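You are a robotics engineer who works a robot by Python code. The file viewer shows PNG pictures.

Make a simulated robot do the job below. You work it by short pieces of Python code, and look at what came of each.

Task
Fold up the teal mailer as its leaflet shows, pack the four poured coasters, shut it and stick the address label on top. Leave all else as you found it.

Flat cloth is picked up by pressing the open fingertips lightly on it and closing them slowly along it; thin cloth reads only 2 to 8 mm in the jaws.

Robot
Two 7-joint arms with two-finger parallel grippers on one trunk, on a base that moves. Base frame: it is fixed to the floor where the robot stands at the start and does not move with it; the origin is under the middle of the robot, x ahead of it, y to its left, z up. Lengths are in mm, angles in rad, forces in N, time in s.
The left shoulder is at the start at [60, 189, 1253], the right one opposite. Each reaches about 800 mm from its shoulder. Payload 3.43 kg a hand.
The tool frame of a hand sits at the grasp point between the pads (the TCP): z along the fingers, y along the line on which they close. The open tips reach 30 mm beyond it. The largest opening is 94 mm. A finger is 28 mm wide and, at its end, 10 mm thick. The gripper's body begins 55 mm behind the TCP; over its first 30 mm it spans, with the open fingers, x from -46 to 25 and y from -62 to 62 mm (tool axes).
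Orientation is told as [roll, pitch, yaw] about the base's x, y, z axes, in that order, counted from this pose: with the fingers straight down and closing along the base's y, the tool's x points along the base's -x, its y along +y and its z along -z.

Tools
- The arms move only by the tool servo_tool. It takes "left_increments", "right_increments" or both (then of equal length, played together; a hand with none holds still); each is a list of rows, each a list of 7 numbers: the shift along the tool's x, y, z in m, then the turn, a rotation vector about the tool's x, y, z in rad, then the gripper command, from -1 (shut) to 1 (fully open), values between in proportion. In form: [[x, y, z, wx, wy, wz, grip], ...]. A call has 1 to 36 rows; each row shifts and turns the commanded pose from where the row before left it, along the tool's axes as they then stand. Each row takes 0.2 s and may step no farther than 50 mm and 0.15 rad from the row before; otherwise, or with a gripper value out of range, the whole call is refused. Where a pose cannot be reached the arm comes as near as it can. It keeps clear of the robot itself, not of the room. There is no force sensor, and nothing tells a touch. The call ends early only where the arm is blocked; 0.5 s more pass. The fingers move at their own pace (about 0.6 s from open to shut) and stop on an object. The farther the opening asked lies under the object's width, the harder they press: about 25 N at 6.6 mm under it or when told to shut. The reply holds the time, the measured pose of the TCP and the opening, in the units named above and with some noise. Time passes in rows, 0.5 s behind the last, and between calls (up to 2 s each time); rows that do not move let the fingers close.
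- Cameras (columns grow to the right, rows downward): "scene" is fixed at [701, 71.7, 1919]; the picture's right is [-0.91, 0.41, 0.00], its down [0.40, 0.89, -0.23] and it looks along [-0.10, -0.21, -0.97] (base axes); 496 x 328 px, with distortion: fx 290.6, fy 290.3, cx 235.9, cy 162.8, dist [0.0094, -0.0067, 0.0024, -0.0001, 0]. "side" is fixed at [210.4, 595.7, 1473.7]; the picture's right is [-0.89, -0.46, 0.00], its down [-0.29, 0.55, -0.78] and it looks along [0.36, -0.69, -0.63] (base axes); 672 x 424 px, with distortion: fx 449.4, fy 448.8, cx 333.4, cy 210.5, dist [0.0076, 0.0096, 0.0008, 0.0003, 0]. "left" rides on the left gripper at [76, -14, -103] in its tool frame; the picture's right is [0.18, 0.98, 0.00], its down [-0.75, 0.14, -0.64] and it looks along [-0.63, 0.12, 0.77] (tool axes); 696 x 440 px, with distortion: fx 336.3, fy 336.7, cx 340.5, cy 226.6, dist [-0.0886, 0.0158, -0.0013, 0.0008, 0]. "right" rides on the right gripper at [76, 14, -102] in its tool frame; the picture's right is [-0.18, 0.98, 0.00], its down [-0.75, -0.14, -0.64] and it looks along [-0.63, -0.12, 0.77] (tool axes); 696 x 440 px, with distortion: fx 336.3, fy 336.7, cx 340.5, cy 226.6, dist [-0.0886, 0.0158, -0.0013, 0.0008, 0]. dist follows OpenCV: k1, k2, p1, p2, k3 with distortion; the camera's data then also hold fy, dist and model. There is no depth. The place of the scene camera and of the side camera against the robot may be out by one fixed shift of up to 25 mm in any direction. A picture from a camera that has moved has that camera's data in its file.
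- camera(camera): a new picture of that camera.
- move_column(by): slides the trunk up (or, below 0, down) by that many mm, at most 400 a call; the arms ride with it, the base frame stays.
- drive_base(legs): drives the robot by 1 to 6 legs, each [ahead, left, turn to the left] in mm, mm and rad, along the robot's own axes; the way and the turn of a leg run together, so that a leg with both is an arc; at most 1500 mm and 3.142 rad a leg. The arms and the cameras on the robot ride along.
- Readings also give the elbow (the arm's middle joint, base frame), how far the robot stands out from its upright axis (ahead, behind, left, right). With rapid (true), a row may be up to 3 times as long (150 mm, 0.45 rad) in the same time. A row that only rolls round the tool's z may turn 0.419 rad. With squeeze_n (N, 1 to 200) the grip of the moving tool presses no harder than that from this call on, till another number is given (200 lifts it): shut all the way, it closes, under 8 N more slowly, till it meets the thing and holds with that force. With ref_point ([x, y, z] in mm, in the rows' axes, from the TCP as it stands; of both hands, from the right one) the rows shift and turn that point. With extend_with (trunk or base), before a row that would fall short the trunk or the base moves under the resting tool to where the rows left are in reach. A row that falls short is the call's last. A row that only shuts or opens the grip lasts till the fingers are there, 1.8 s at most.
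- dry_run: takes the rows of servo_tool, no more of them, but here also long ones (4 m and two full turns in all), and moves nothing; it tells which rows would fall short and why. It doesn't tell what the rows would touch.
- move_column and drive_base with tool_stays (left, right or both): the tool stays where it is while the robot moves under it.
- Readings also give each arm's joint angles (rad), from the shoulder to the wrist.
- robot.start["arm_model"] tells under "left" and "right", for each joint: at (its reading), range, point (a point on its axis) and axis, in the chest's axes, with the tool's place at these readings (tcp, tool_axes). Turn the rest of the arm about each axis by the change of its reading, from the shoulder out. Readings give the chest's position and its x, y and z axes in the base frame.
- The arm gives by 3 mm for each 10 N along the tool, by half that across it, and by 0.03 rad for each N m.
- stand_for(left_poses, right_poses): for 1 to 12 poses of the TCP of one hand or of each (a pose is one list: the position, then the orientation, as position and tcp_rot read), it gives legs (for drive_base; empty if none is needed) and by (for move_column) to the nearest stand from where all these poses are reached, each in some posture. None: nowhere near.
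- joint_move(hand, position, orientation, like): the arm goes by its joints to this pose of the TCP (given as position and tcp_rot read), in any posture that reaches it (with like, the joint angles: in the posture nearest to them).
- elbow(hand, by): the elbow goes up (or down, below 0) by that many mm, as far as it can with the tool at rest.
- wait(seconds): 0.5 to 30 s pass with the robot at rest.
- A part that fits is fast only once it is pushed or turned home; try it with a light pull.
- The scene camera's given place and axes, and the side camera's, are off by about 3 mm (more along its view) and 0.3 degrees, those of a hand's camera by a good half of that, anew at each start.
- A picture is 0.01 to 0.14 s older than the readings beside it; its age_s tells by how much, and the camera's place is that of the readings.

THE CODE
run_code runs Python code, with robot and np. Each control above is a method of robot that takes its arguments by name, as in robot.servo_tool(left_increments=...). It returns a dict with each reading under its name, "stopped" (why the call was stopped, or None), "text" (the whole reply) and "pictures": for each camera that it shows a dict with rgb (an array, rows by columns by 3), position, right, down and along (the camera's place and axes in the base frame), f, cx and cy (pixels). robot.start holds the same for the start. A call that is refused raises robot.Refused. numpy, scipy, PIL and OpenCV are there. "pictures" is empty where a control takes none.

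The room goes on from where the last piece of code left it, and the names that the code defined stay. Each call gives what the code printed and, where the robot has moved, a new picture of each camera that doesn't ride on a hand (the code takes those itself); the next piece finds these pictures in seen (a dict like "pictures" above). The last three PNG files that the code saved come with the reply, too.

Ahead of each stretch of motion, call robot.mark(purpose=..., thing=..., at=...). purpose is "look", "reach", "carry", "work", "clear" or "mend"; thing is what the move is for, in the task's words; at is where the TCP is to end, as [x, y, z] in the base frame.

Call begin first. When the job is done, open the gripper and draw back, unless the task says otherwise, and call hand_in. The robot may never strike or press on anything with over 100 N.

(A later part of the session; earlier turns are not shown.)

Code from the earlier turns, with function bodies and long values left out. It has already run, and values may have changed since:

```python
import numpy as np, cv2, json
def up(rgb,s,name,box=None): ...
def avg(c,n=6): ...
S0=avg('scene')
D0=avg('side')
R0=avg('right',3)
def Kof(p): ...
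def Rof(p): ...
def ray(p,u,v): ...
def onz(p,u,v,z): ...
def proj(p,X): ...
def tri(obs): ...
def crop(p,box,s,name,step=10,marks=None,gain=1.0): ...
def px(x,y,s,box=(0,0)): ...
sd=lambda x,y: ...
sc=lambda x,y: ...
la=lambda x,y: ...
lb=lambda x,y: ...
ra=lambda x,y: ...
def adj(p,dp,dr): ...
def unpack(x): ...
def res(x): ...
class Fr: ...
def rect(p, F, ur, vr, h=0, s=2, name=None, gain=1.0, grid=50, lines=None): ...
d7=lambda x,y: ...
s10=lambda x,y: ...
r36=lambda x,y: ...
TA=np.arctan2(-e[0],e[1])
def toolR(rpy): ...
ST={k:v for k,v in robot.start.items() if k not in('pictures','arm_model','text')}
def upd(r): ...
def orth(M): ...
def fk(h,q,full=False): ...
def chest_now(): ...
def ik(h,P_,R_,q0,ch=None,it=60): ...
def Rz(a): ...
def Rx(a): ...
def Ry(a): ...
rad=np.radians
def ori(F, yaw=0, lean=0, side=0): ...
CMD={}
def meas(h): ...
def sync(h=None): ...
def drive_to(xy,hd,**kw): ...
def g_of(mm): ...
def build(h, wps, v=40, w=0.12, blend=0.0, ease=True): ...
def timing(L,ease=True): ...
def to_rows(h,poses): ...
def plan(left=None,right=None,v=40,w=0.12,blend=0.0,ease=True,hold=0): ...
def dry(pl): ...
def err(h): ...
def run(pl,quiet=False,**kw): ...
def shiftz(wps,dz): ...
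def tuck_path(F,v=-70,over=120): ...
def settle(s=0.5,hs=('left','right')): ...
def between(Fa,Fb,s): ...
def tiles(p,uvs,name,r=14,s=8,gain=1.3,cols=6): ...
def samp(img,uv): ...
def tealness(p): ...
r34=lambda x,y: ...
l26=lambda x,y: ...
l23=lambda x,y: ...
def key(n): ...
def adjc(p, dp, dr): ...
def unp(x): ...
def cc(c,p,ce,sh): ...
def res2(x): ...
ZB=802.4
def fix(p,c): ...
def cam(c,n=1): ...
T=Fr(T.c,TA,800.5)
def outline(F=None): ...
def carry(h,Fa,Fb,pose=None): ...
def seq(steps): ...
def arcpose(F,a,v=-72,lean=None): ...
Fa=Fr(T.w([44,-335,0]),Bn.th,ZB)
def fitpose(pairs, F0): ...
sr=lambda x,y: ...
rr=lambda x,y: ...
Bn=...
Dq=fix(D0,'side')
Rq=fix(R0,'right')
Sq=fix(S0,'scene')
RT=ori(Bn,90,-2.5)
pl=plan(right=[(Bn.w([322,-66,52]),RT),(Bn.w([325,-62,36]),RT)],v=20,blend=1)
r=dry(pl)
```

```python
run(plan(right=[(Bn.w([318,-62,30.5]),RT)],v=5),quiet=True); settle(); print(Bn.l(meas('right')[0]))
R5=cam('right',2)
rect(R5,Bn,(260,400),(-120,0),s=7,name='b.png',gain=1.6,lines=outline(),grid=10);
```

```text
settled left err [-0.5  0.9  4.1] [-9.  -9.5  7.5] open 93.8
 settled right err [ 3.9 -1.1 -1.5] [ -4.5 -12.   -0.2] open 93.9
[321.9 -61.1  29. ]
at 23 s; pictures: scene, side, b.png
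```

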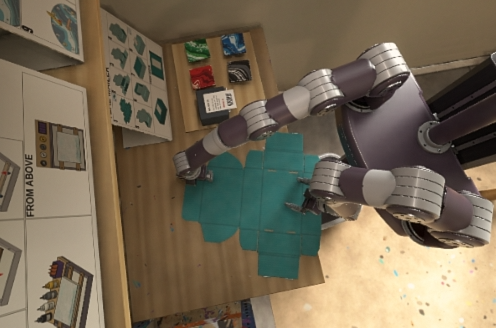

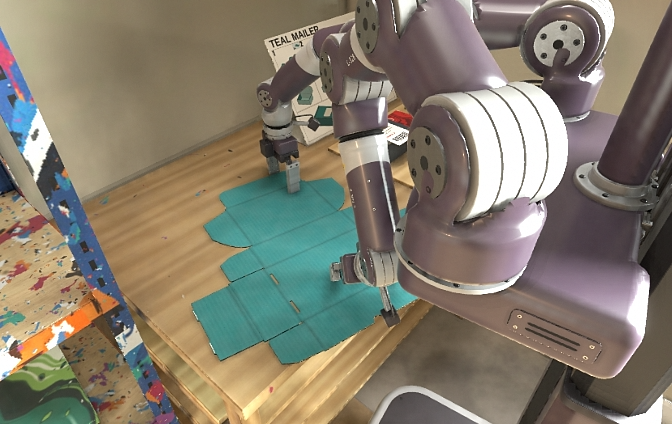

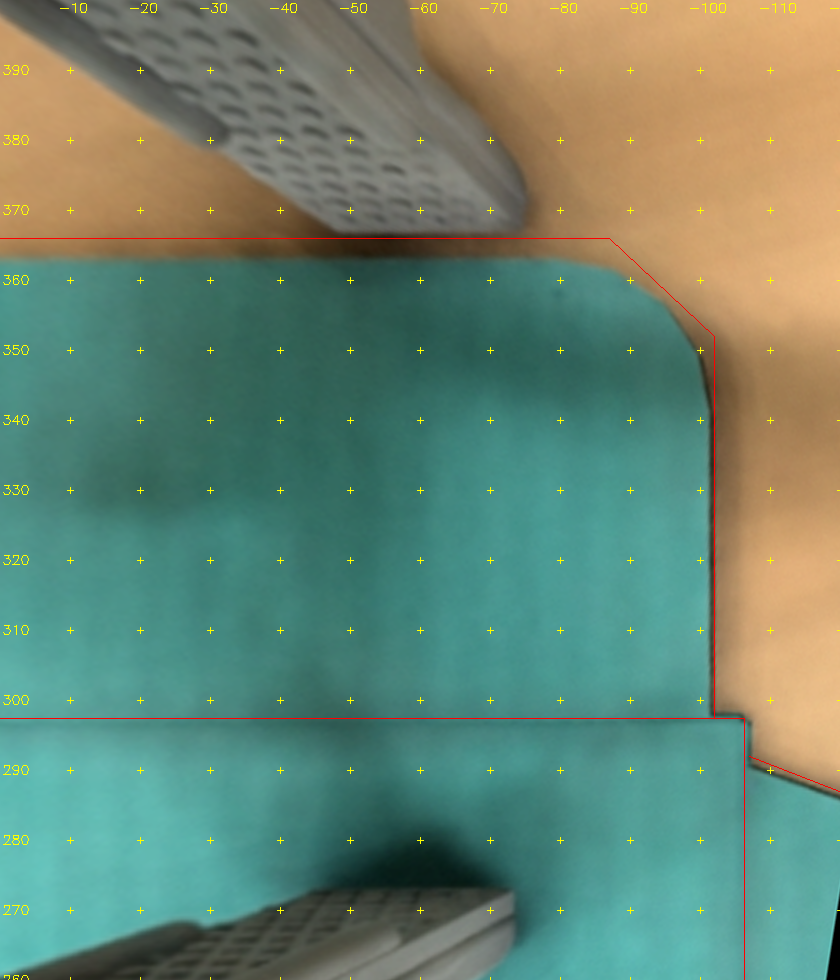

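```python
robot.mark(purpose='work',thing='teal mailer (lift the tuck flap as a handle for the back wall)',at=Bn.w([282,-62,85]).tolist())
RT=ori(Bn,90,-3.0)
ps=[(Bn.w([315.5,-62,30.9]),RT,1.),(Bn.w([313,-62,30.9]),RT,1.),(Bn.w([313,-62,30.9]),RT,1.)]
for a in (3,7,12,18,25,33,42,51,60):
    ps.append((Bn.w([313+62.2*(np.cos(rad(a))-1),-62,31.2+62.2*np.sin(rad(a))]),RT,1.))
run({'right':ps},quiet=True); settle(); print(Bn.l(meas('right')[0]))
R6=cam('right',1);D3=cam('side',3)
up(R6['rgb'],2,'a.png');crop(D3,(180,120,400,260),6,'b.png')
```

```text
settled left err [-0.6  0.8  4.1] [-9.  -9.5  7.5] open 93.8
 settled right err [ 2.9 -0.6 -1.1] [-1.8 -5.2 -1.1] open 93.9
[284.7 -61.1  84. ]
at 27 s; pictures: scene, side, a.png, b.png
```

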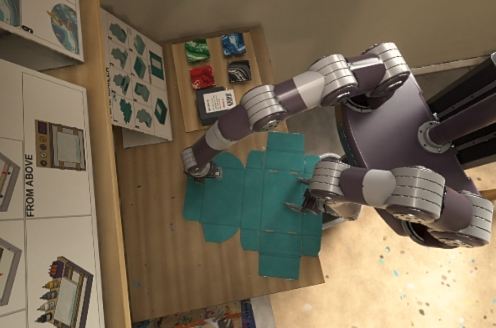

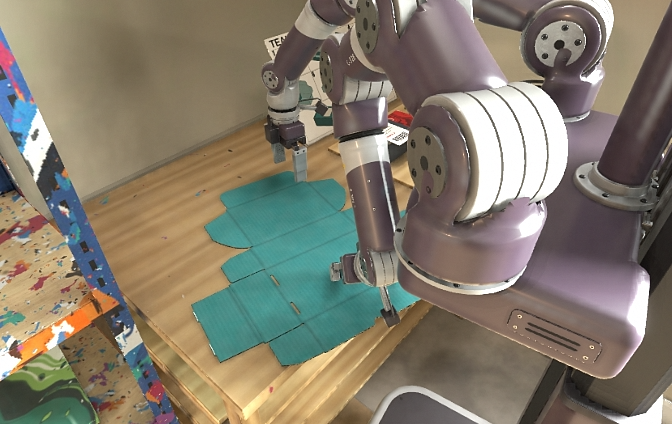

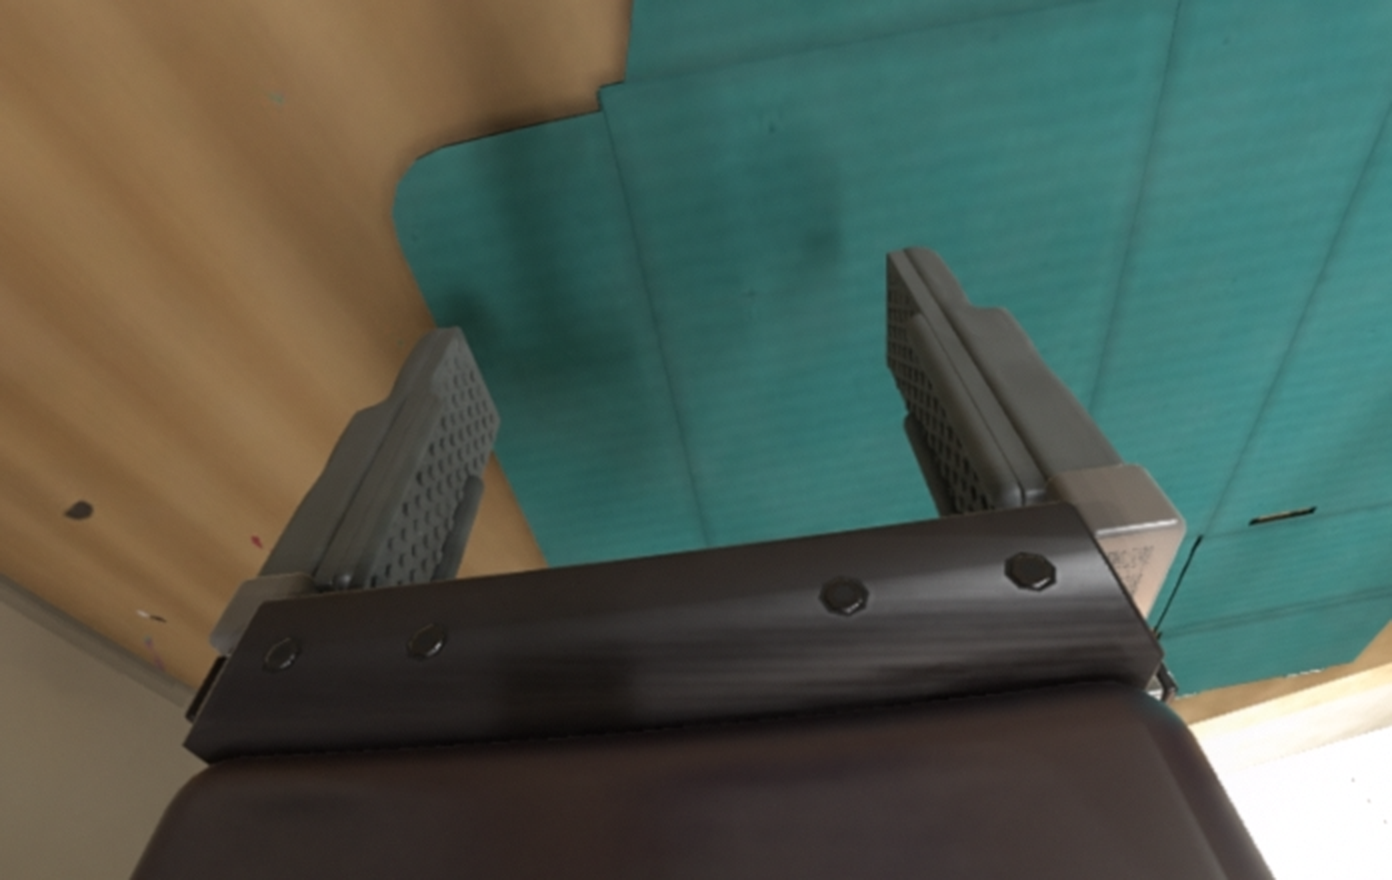

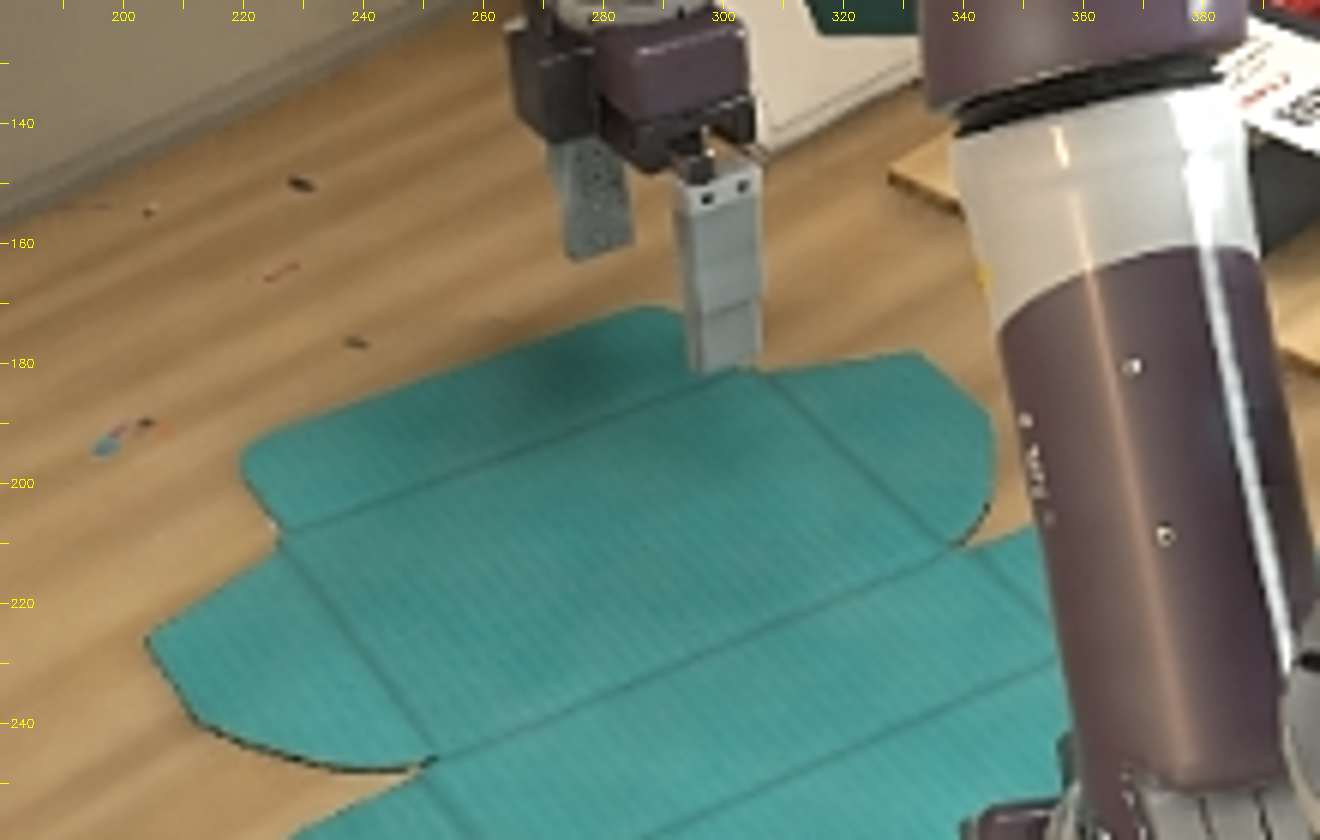

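```python
rect(R6,Bn,(180,390),(-190,60),s=5,name='b.png',gain=1.4,lines=outline(),grid=20)
L7=cam('left',2); crop(L7,(180,130,520,280),4,'a.png',gain=1.8)
crop(R5,(190,130,300,250),10,'c.png',gain=2)
```

```text
at 27 s; pictures: b.png, a.png, c.png
```

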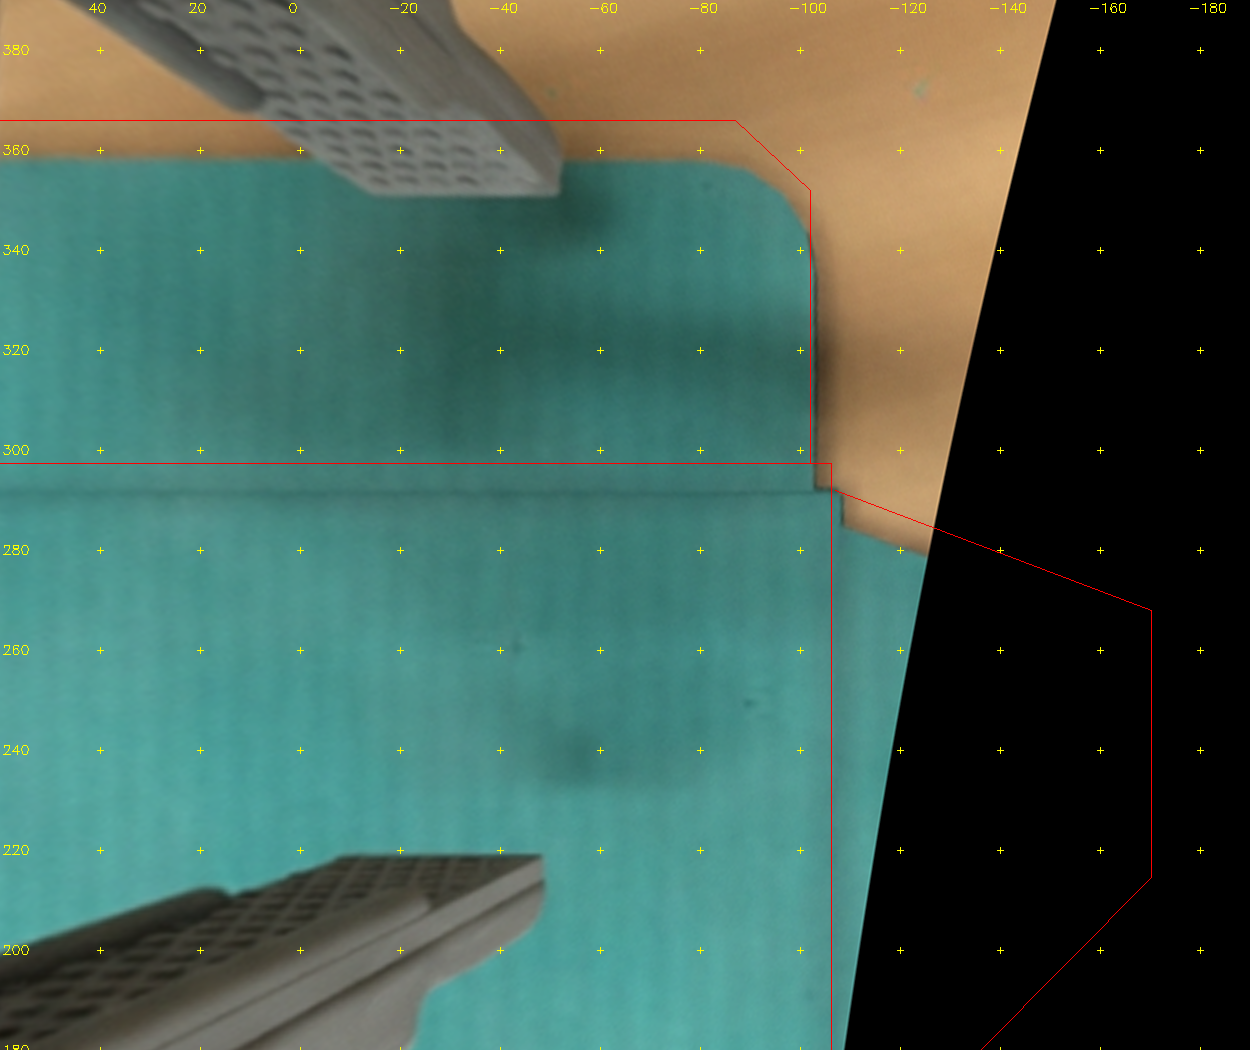

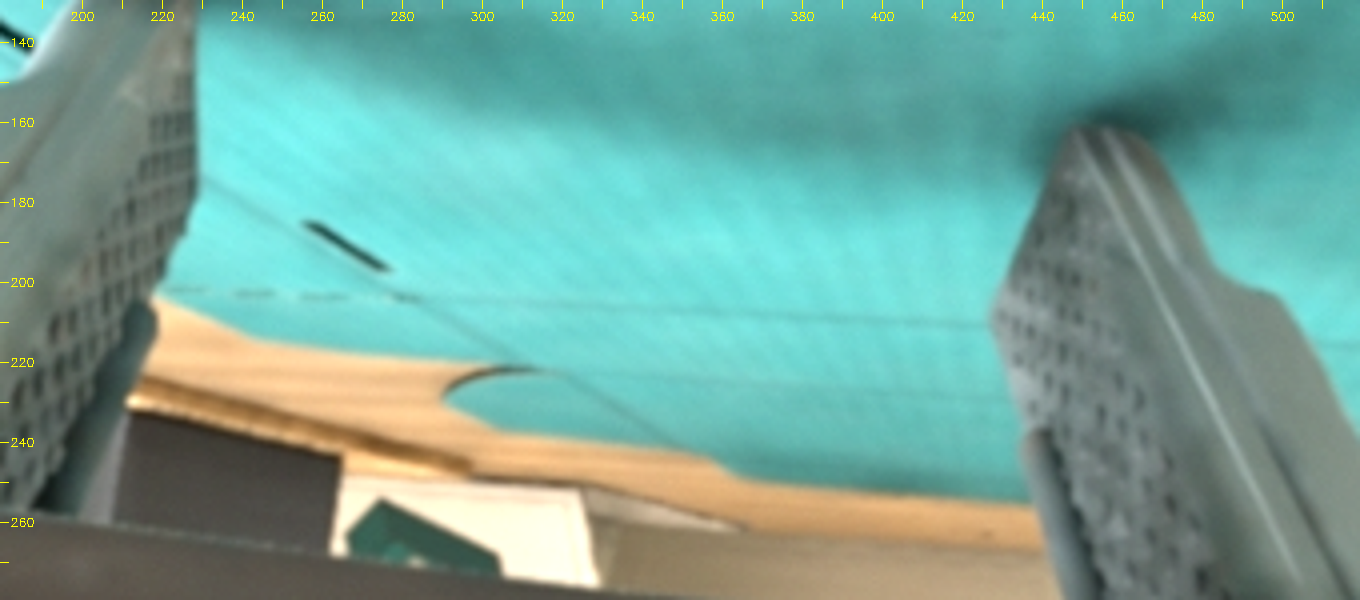

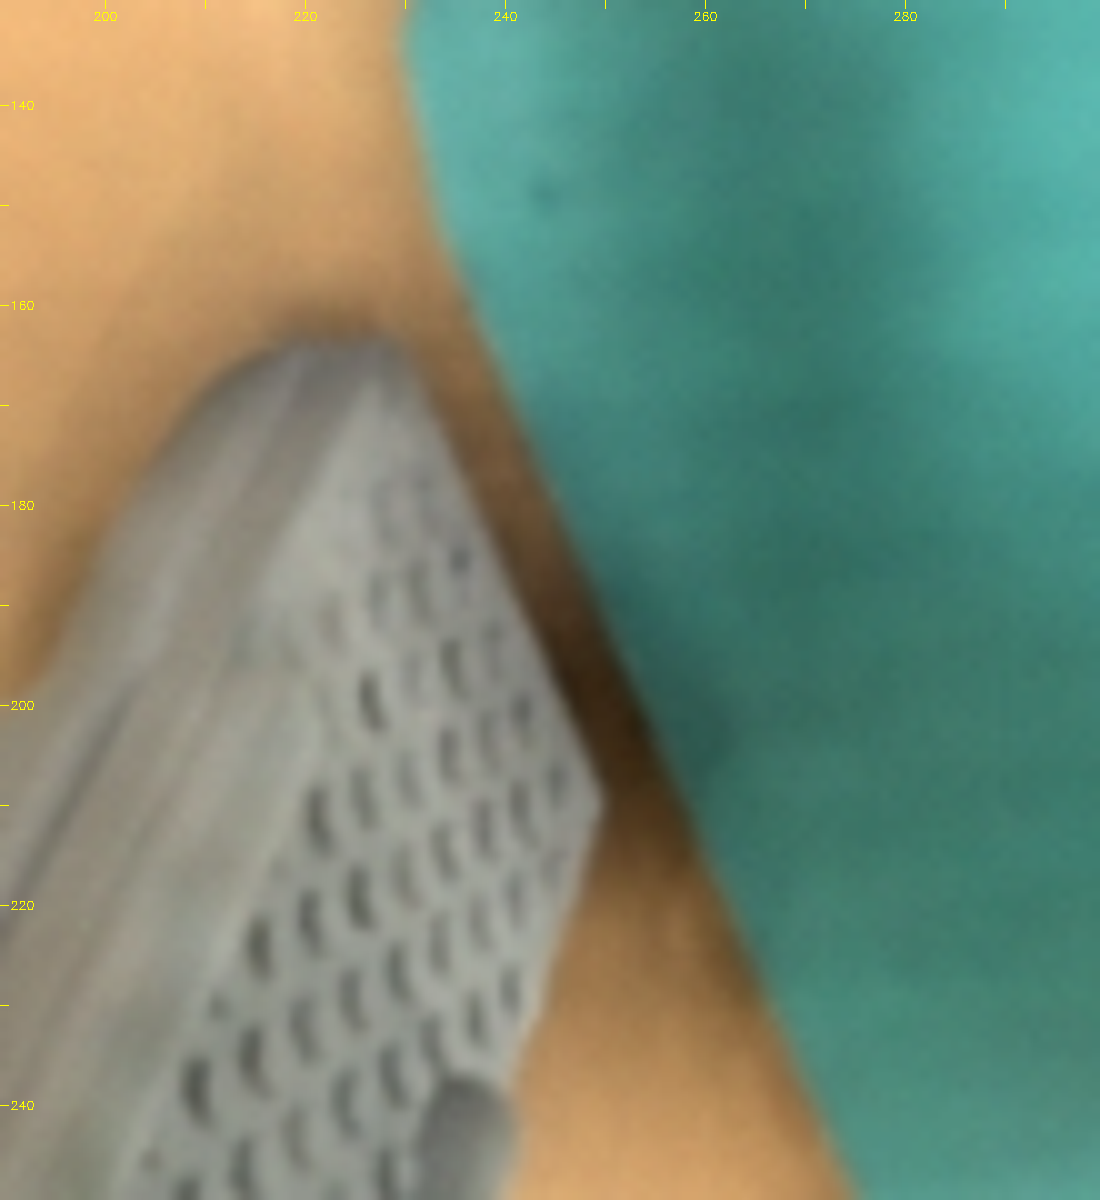

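```python
Bn=Fr(Bn.w([-4.7,-0.7,0]),Bn.th-rad(0.15),ZB)
RT=ori(Bn,90,-2.7)
robot.mark(purpose='mend',thing='teal mailer (tuck flap edge)',at=Bn.w([317,-55,29]).tolist())
run(plan(right=[(Bn.w([321,-55,48]),RT),(Bn.w([319.5,-55,31]),RT),(Bn.w([314.5,-55,30.8]),RT,None,3)],v=22,blend=0.3),quiet=True); settle(); print(Bn.l(meas('right')[0]))
R7=cam('right',2)
rect(R7,Bn,(260,400),(-120,0),s=6,name='b.png',gain=1.6,lines=outline(),grid=10);
```

```text
settled left err [-0.6  0.8  4.1] [-9.  -9.5  7.5] open 93.8
 settled right err [ 5.6  0.2 -1.6] [-5.5 -9.7 -1.5] open 93.9
[319.2 -52.1  29.2]
at 28 s; pictures: scene, side, b.png
```

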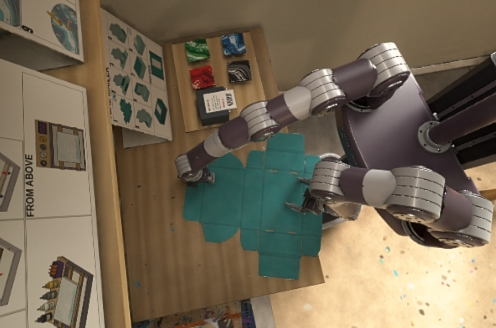

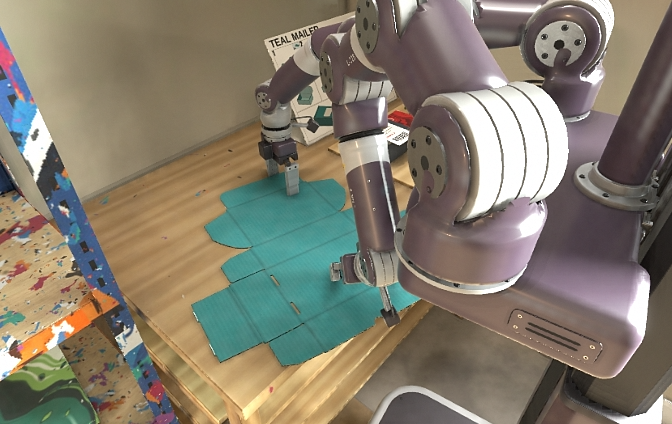

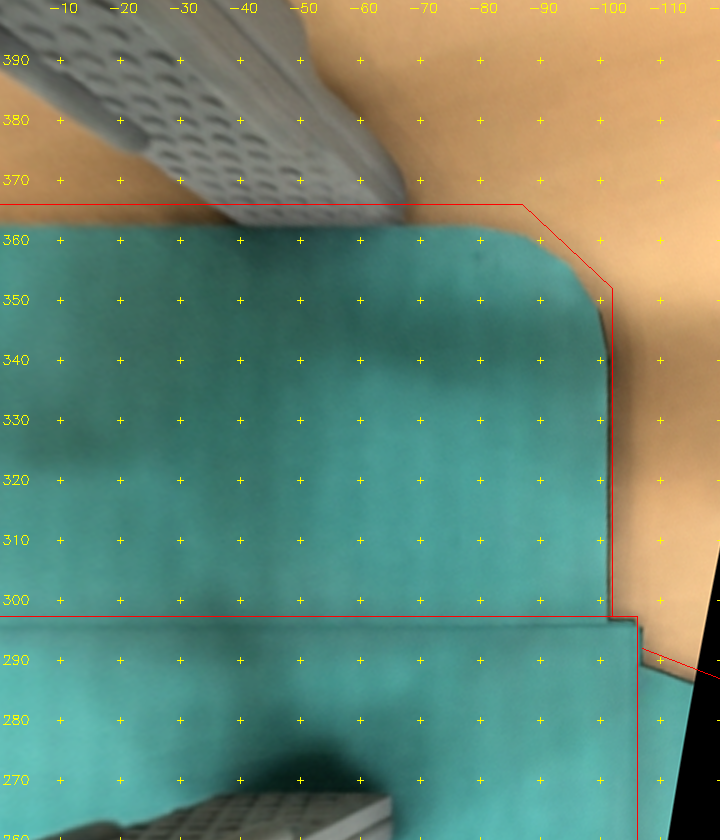

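```python
robot.mark(purpose='work',thing='teal mailer (raise lid and back wall)',at=Bn.w([314.5,-55,43]).tolist())
p0=CMD['right'][0].copy()
run({'right':[(p0,RT,-1.)]},quiet=True,squeeze_n=4); print(ST['t'],ST['right_opening'],err('right'))
if ST['right_opening']>80:
    run({'right':[(p0+[0,0,h_],RT,-1.) for h_ in (2,5,9,13)]},quiet=True); print(ST['t'],ST['right_opening'],err('right'),Bn.l(meas('right')[0]))
R8=cam('right',1);D4=cam('side',3);L8=cam('left',1)
crop(R8,(150,0,550,300),3,'a.png',gain=1.3);crop(D4,(180,120,400,260),5,'b.png');crop(L8,(180,130,520,280),4,'c.png',gain=1.8)
```

```text
33.6 58.8 (array([ 4.7,  0.9, -2.6]), array([-0.8, -5.4, -0.5]))
at 37 s; pictures: scene, side, a.png, b.png, c.png
```

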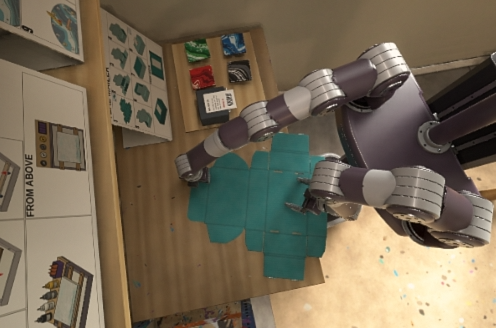

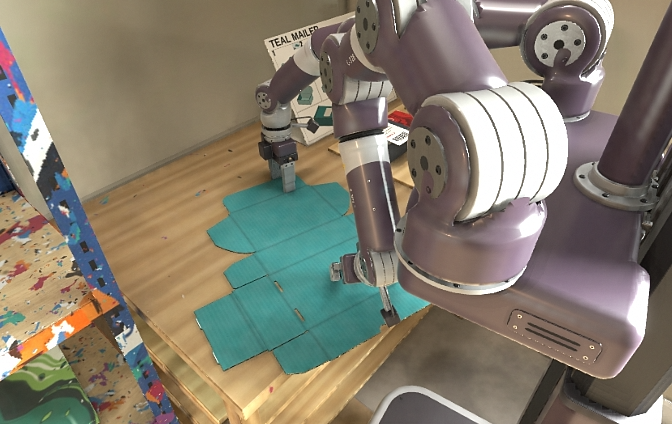

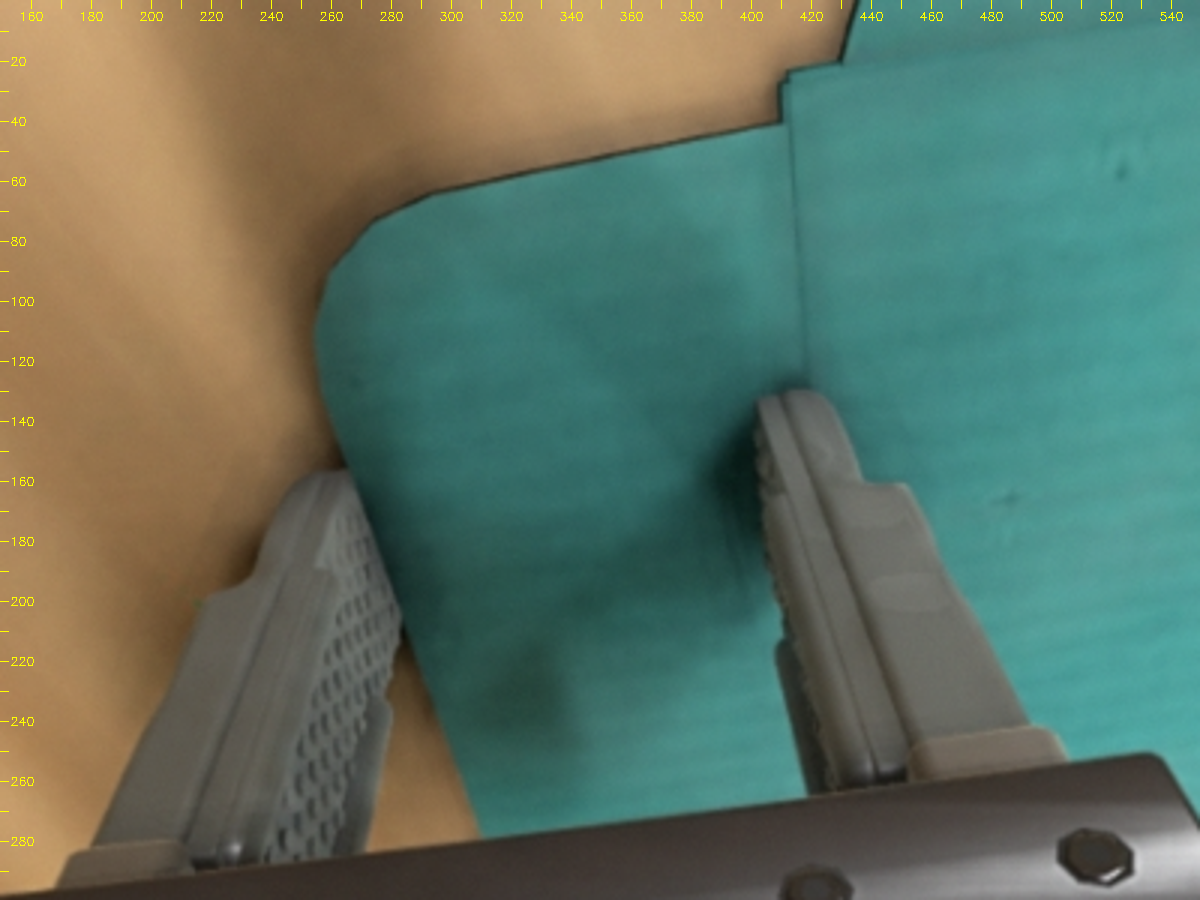

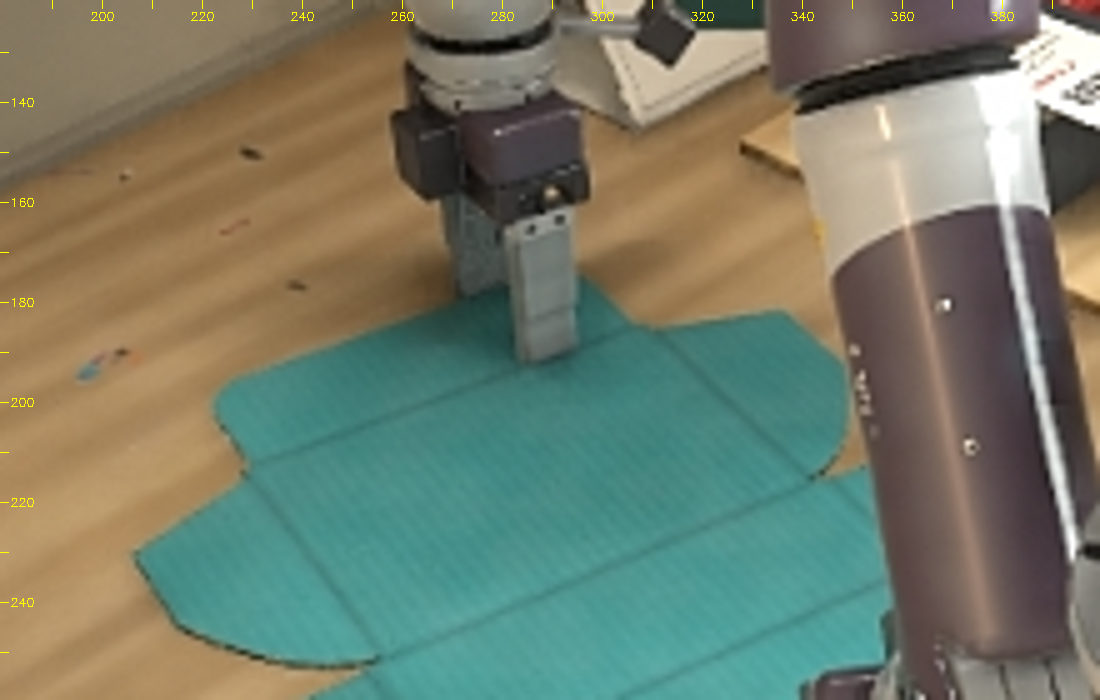

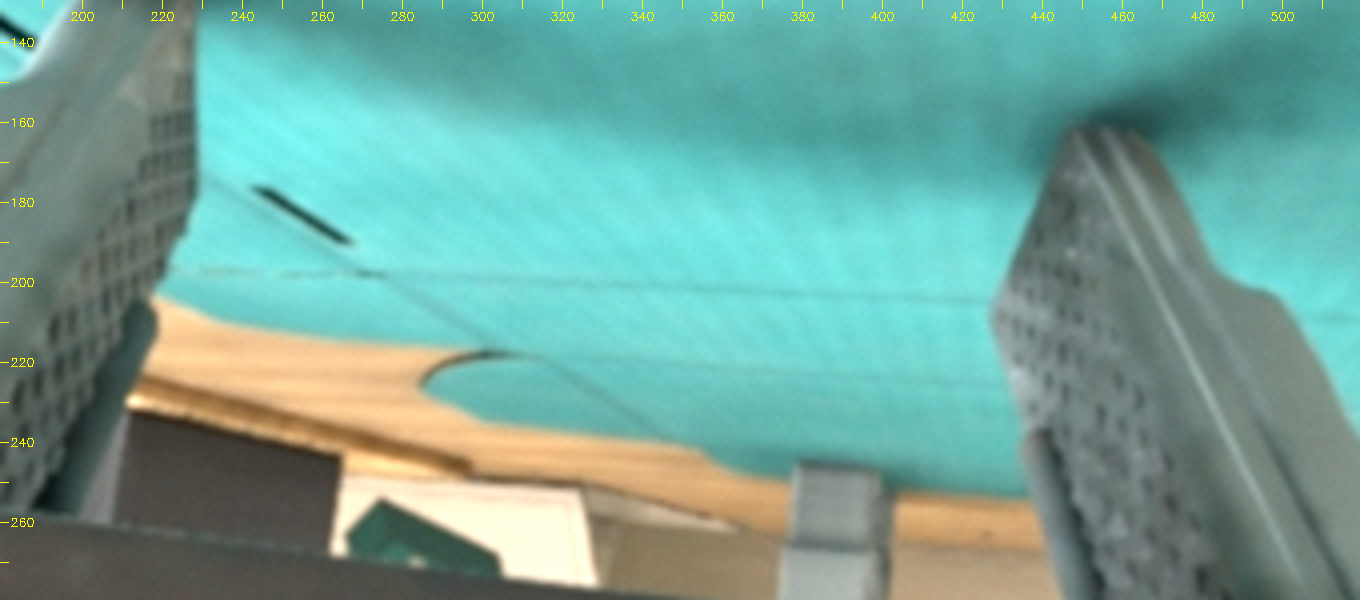

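```python
def show():
    for h in CMD:
        p,R=meas(h);print(h,'pos',p,'err',*err(h),'open',ST[h+'_opening'],'q',ST[h+'_joint angles'])
    print('chest',ST['chest position'],ST['chest axes'][2],ST['trunk travel left (down, up)'])
upd(robot.wait(seconds=.5));show()
robot.mark(purpose='mend',thing='teal mailer (hold its floor firmly)',at=(CMD['left'][0]+[0,0,-5]).tolist())
run(plan(left=[(CMD['left'][0]+[0,0,-5],None)],v=3),quiet=True);upd(robot.wait(seconds=.5));show()
S3=cam('scene',4);rect(S3,Bn,(-200,420),(-320,320),s=1.5,name='a.png',gain=1.3,lines=outline());
```

```text
left pos [436.   46.5 835. ] err [-0.6  0.9  4.1] [-9.  -9.5  7.5] open 93.8 q [-0.654, 1.107, 0.887, 1.782, -0.129, -1.339, -0.112]
right pos [ 748.2 -160.3  830.6] err [ 4.7  0.9 -2.6] [-0.8 -5.4 -0.5] open 58.8 q [-0.016, 1.634, 0.04, 0.641, 0.021, 0.867, -1.133]
chest [176.2, 62.3, 1252.9] [-0.0033, -0.0058, 1.0] [-824.0, 166.0]
left pos [435.8  46.7 834.4] err [-0.8  1.1  8.5] [-18.2 -15.5   7.8] open 93.8 q [-0.648, 1.115, 0.89, 1.773, -0.138, -1.353, -0.115]
right pos [ 747.8 -159.8  830.7] err [ 4.3  1.4 -2.5] [ 4.  -7.   0.5] open 53.3 q [-0.016, 1.641, 0.035, 0.632, 0.023, 0.874, -1.134]
chest [175.5, 62.3, 1252.9] [-0.0039, -0.0058, 1.0] [-824.0, 166.0]
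at 44 s; pictures: scene, side, a.png
```

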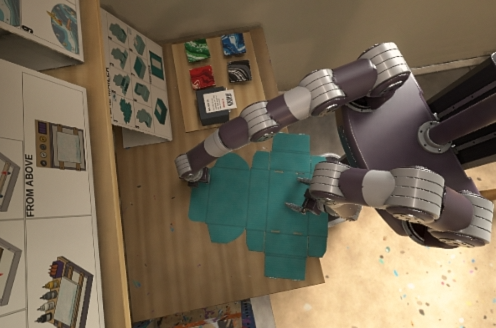

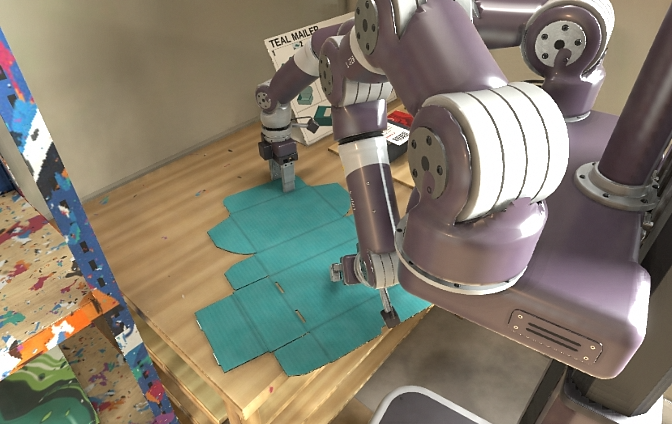

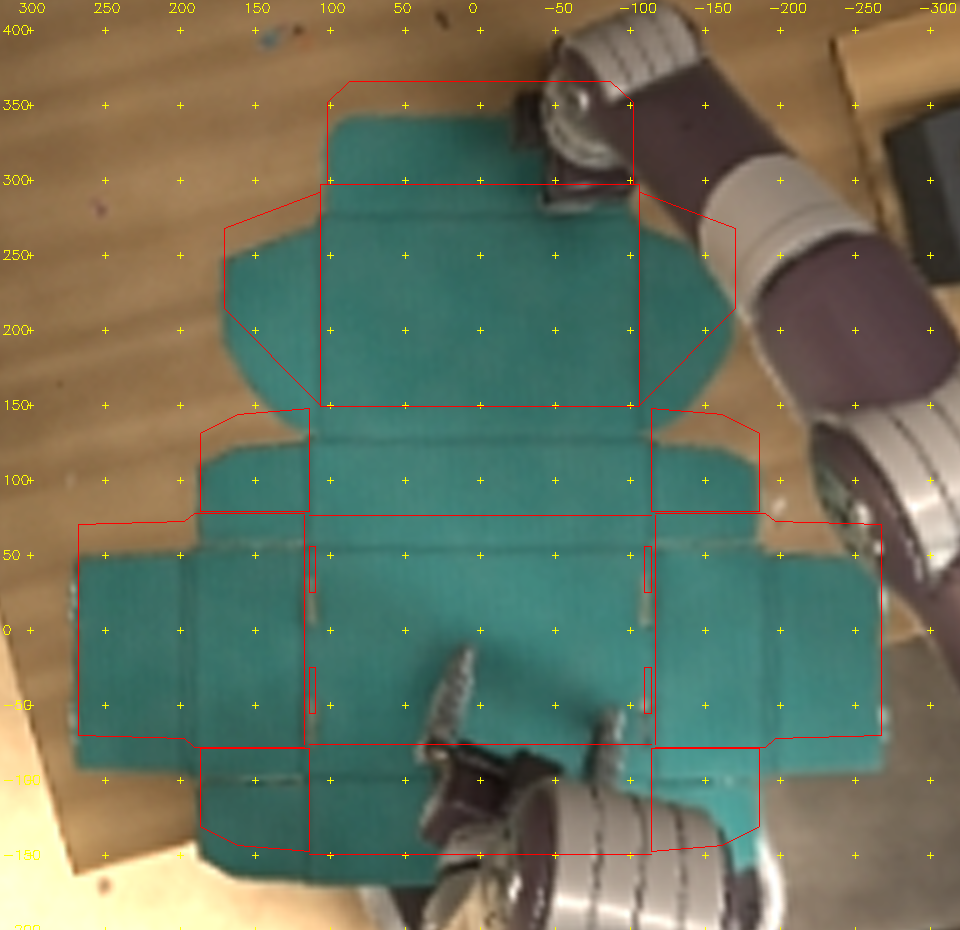

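```python
Bn=Fr(Bn.w([-20.8,1.5,0]),Bn.th,ZB)
print(Bn.l(meas('right')[0]),Bn.l(CMD['right'][0]))
robot.mark(purpose='work',thing='teal mailer (raise lid and back wall)',at=(CMD['right'][0]+[0,0,14]).tolist())
p0=CMD['right'][0].copy()
def about(p,R,tip,R2): return p+R@tip-R2@tip
tipF=np.array([0,-27.,29.5])
ps=[]
for h_,ln in ((2,-3.0),(5,-3.6),(9,-4),(14,-4)):
    R2=ori(Bn,90,ln); ps.append((about(p0,RT,tipF,R2)+[0,0,h_],R2,-1.))
run({'right':ps},quiet=True,squeeze_n=3); show()
R8=cam('right',1);D4=cam('side',1);L8=cam('left',1)
crop(R8,(150,0,550,300),3,'a.png',gain=1.3);crop(D4,(180,120,400,260),5,'b.png');crop(L8,(180,130,520,280),4,'c.png',gain=1.8)
```

```text
[338.3 -53.2  28.3] [335.3 -56.5  30.8]
left pos [435.6  46.6 834.4] err [-1.   1.   8.5] [-16.7 -14.3   5.8] open 93.8 q [-0.649, 1.114, 0.89, 1.773, -0.138, -1.353, -0.115]
right pos [ 749.5 -162.   845.6] err [ 5.3 -0.5 -2.2] [-1.7 -9.1  3.5] open 49.8 q [-0.01, 1.602, 0.037, 0.656, 0.03, 0.902, -1.147]
chest [176.1, 62.2, 1252.9] [-0.0034, -0.0058, 1.0] [-824.0, 166.0]
at 48 s; pictures: scene, side, a.png, b.png, c.png
```

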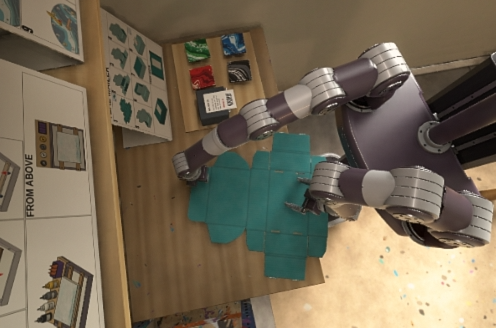

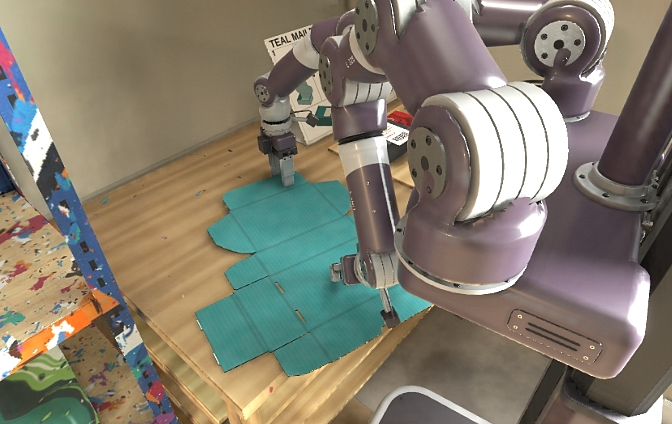

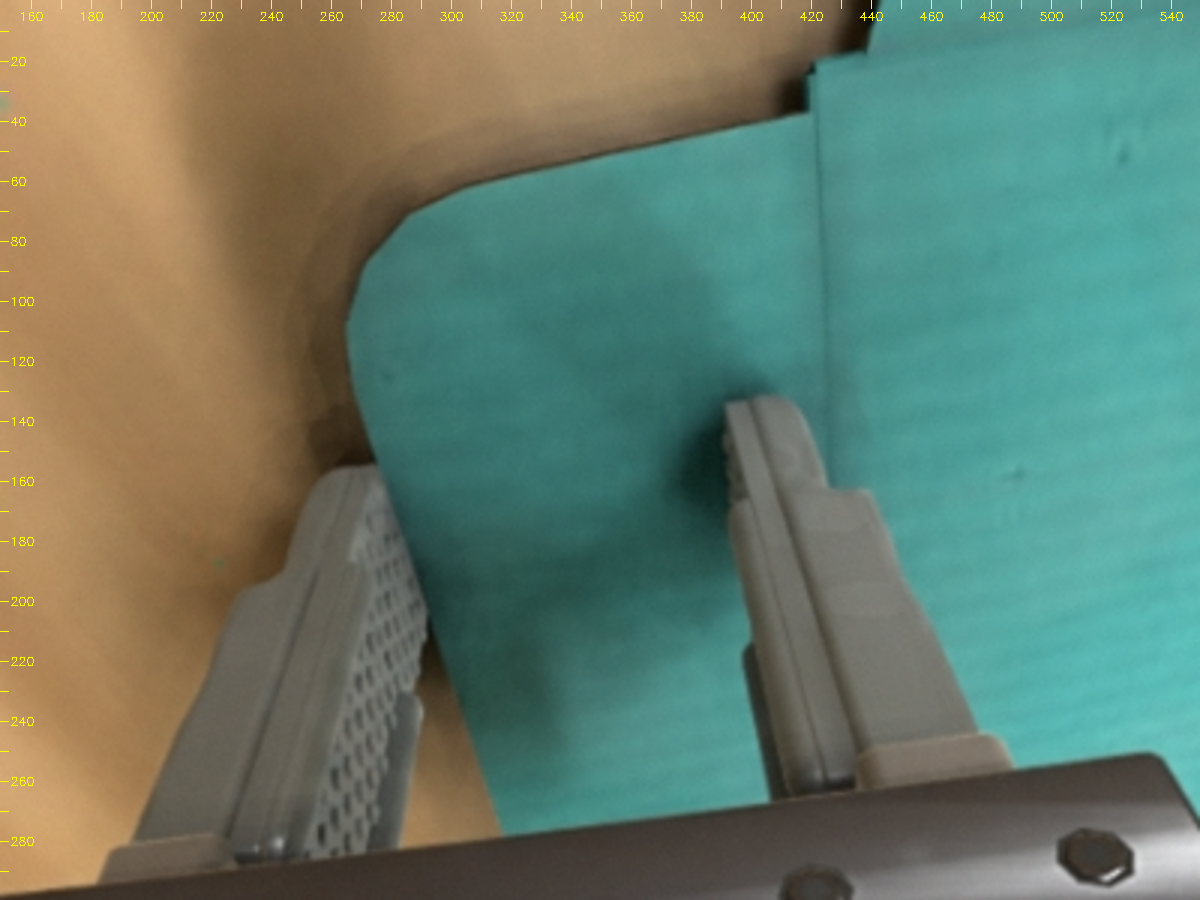

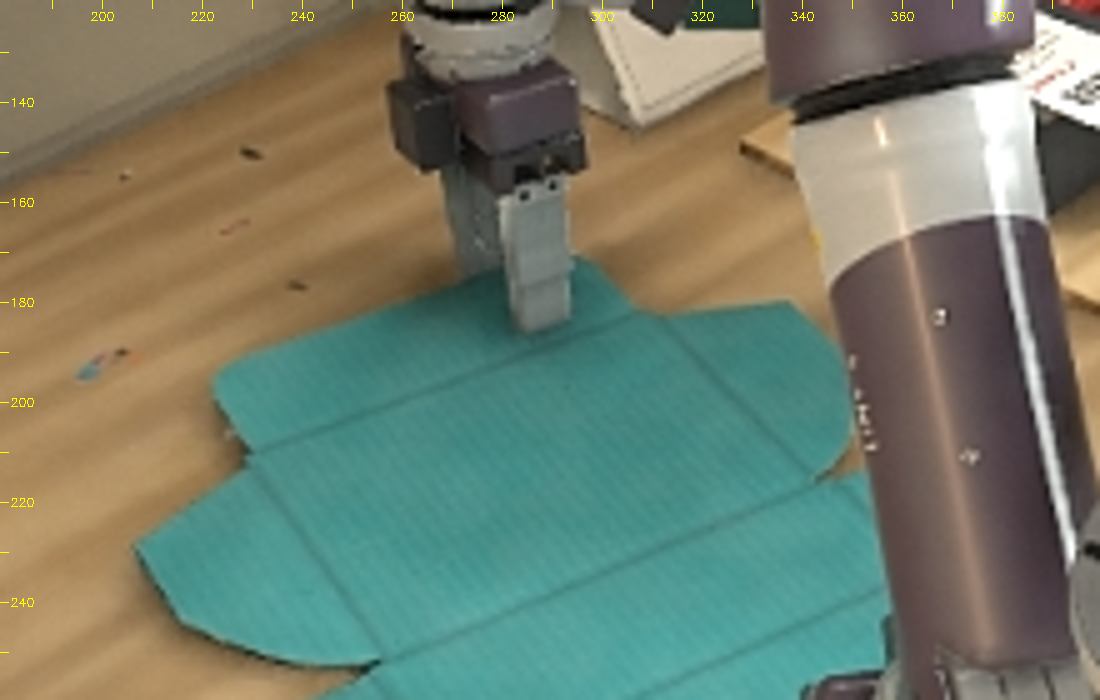

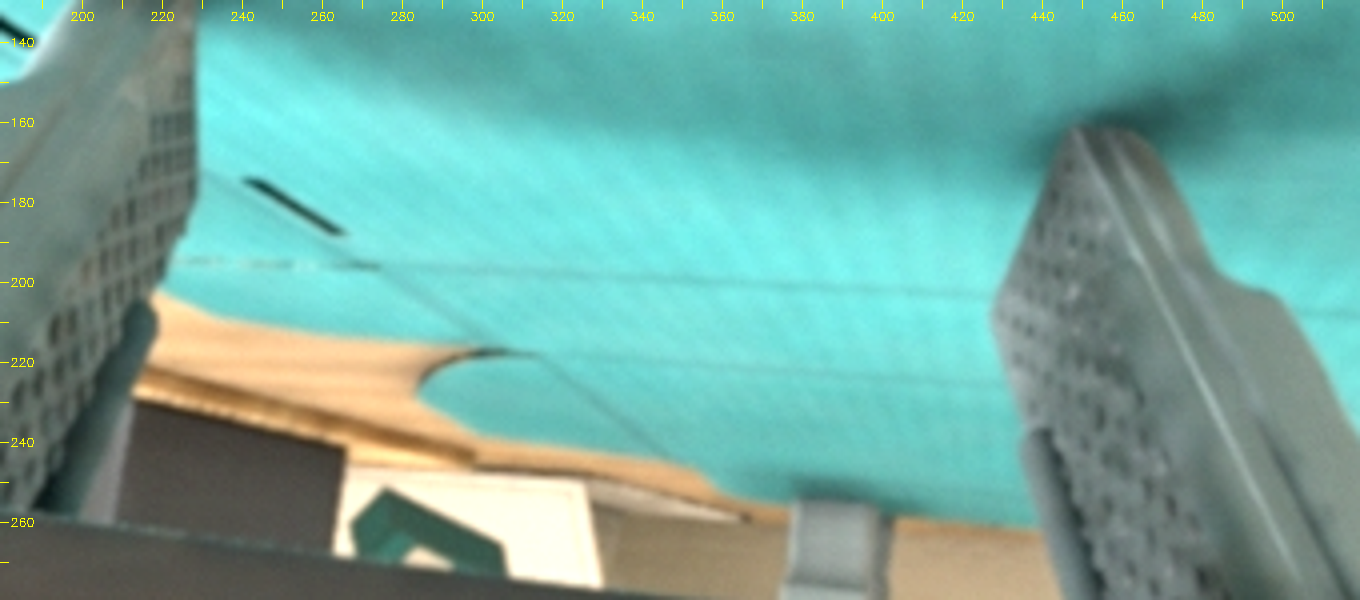

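```python
pA=Bn.l(CMD['right'][0]); RA=CMD['right'][1]
def lidarc(h_): return Bn.w(pA+[-(np.sqrt(280**2-12.5**2)-np.sqrt(280**2-h_**2)),0,h_-12.5])
robot.mark(purpose='work',thing='teal mailer (raise lid and back wall)',at=lidarc(105).tolist())
run({'right':[(lidarc(h_),RA,-1.) for h_ in (19,30,44,60,76,90,100,105)]},quiet=True); show(); print(Bn.l(meas('right')[0]))
R9=cam('right',1);D5=cam('side',1)
crop(R9,(150,0,550,300),3,'a.png',gain=1.3);crop(D5,(160,100,420,300),5,'b.png')
```

```text
left pos [435.5  46.7 834.4] err [-1.1  1.1  8.5] [-16.7 -14.3   5.8] open 93.8 q [-0.648, 1.114, 0.89, 1.773, -0.14, -1.351, -0.115]
right pos [ 730.4 -151.3  938.3] err [ 3.8  0.3 -2. ] [ 0.7 -4.8  1.5] open 29.9 q [-0.026, 1.192, 0.168, 1.012, 0.037, 0.833, -1.134]
chest [174.9, 62.5, 1254.0] [-0.004, -0.0056, 1.0] [-824.0, 166.0]
[319.  -54.4 135.9]
at 53 s; pictures: scene, side, a.png, b.png
```

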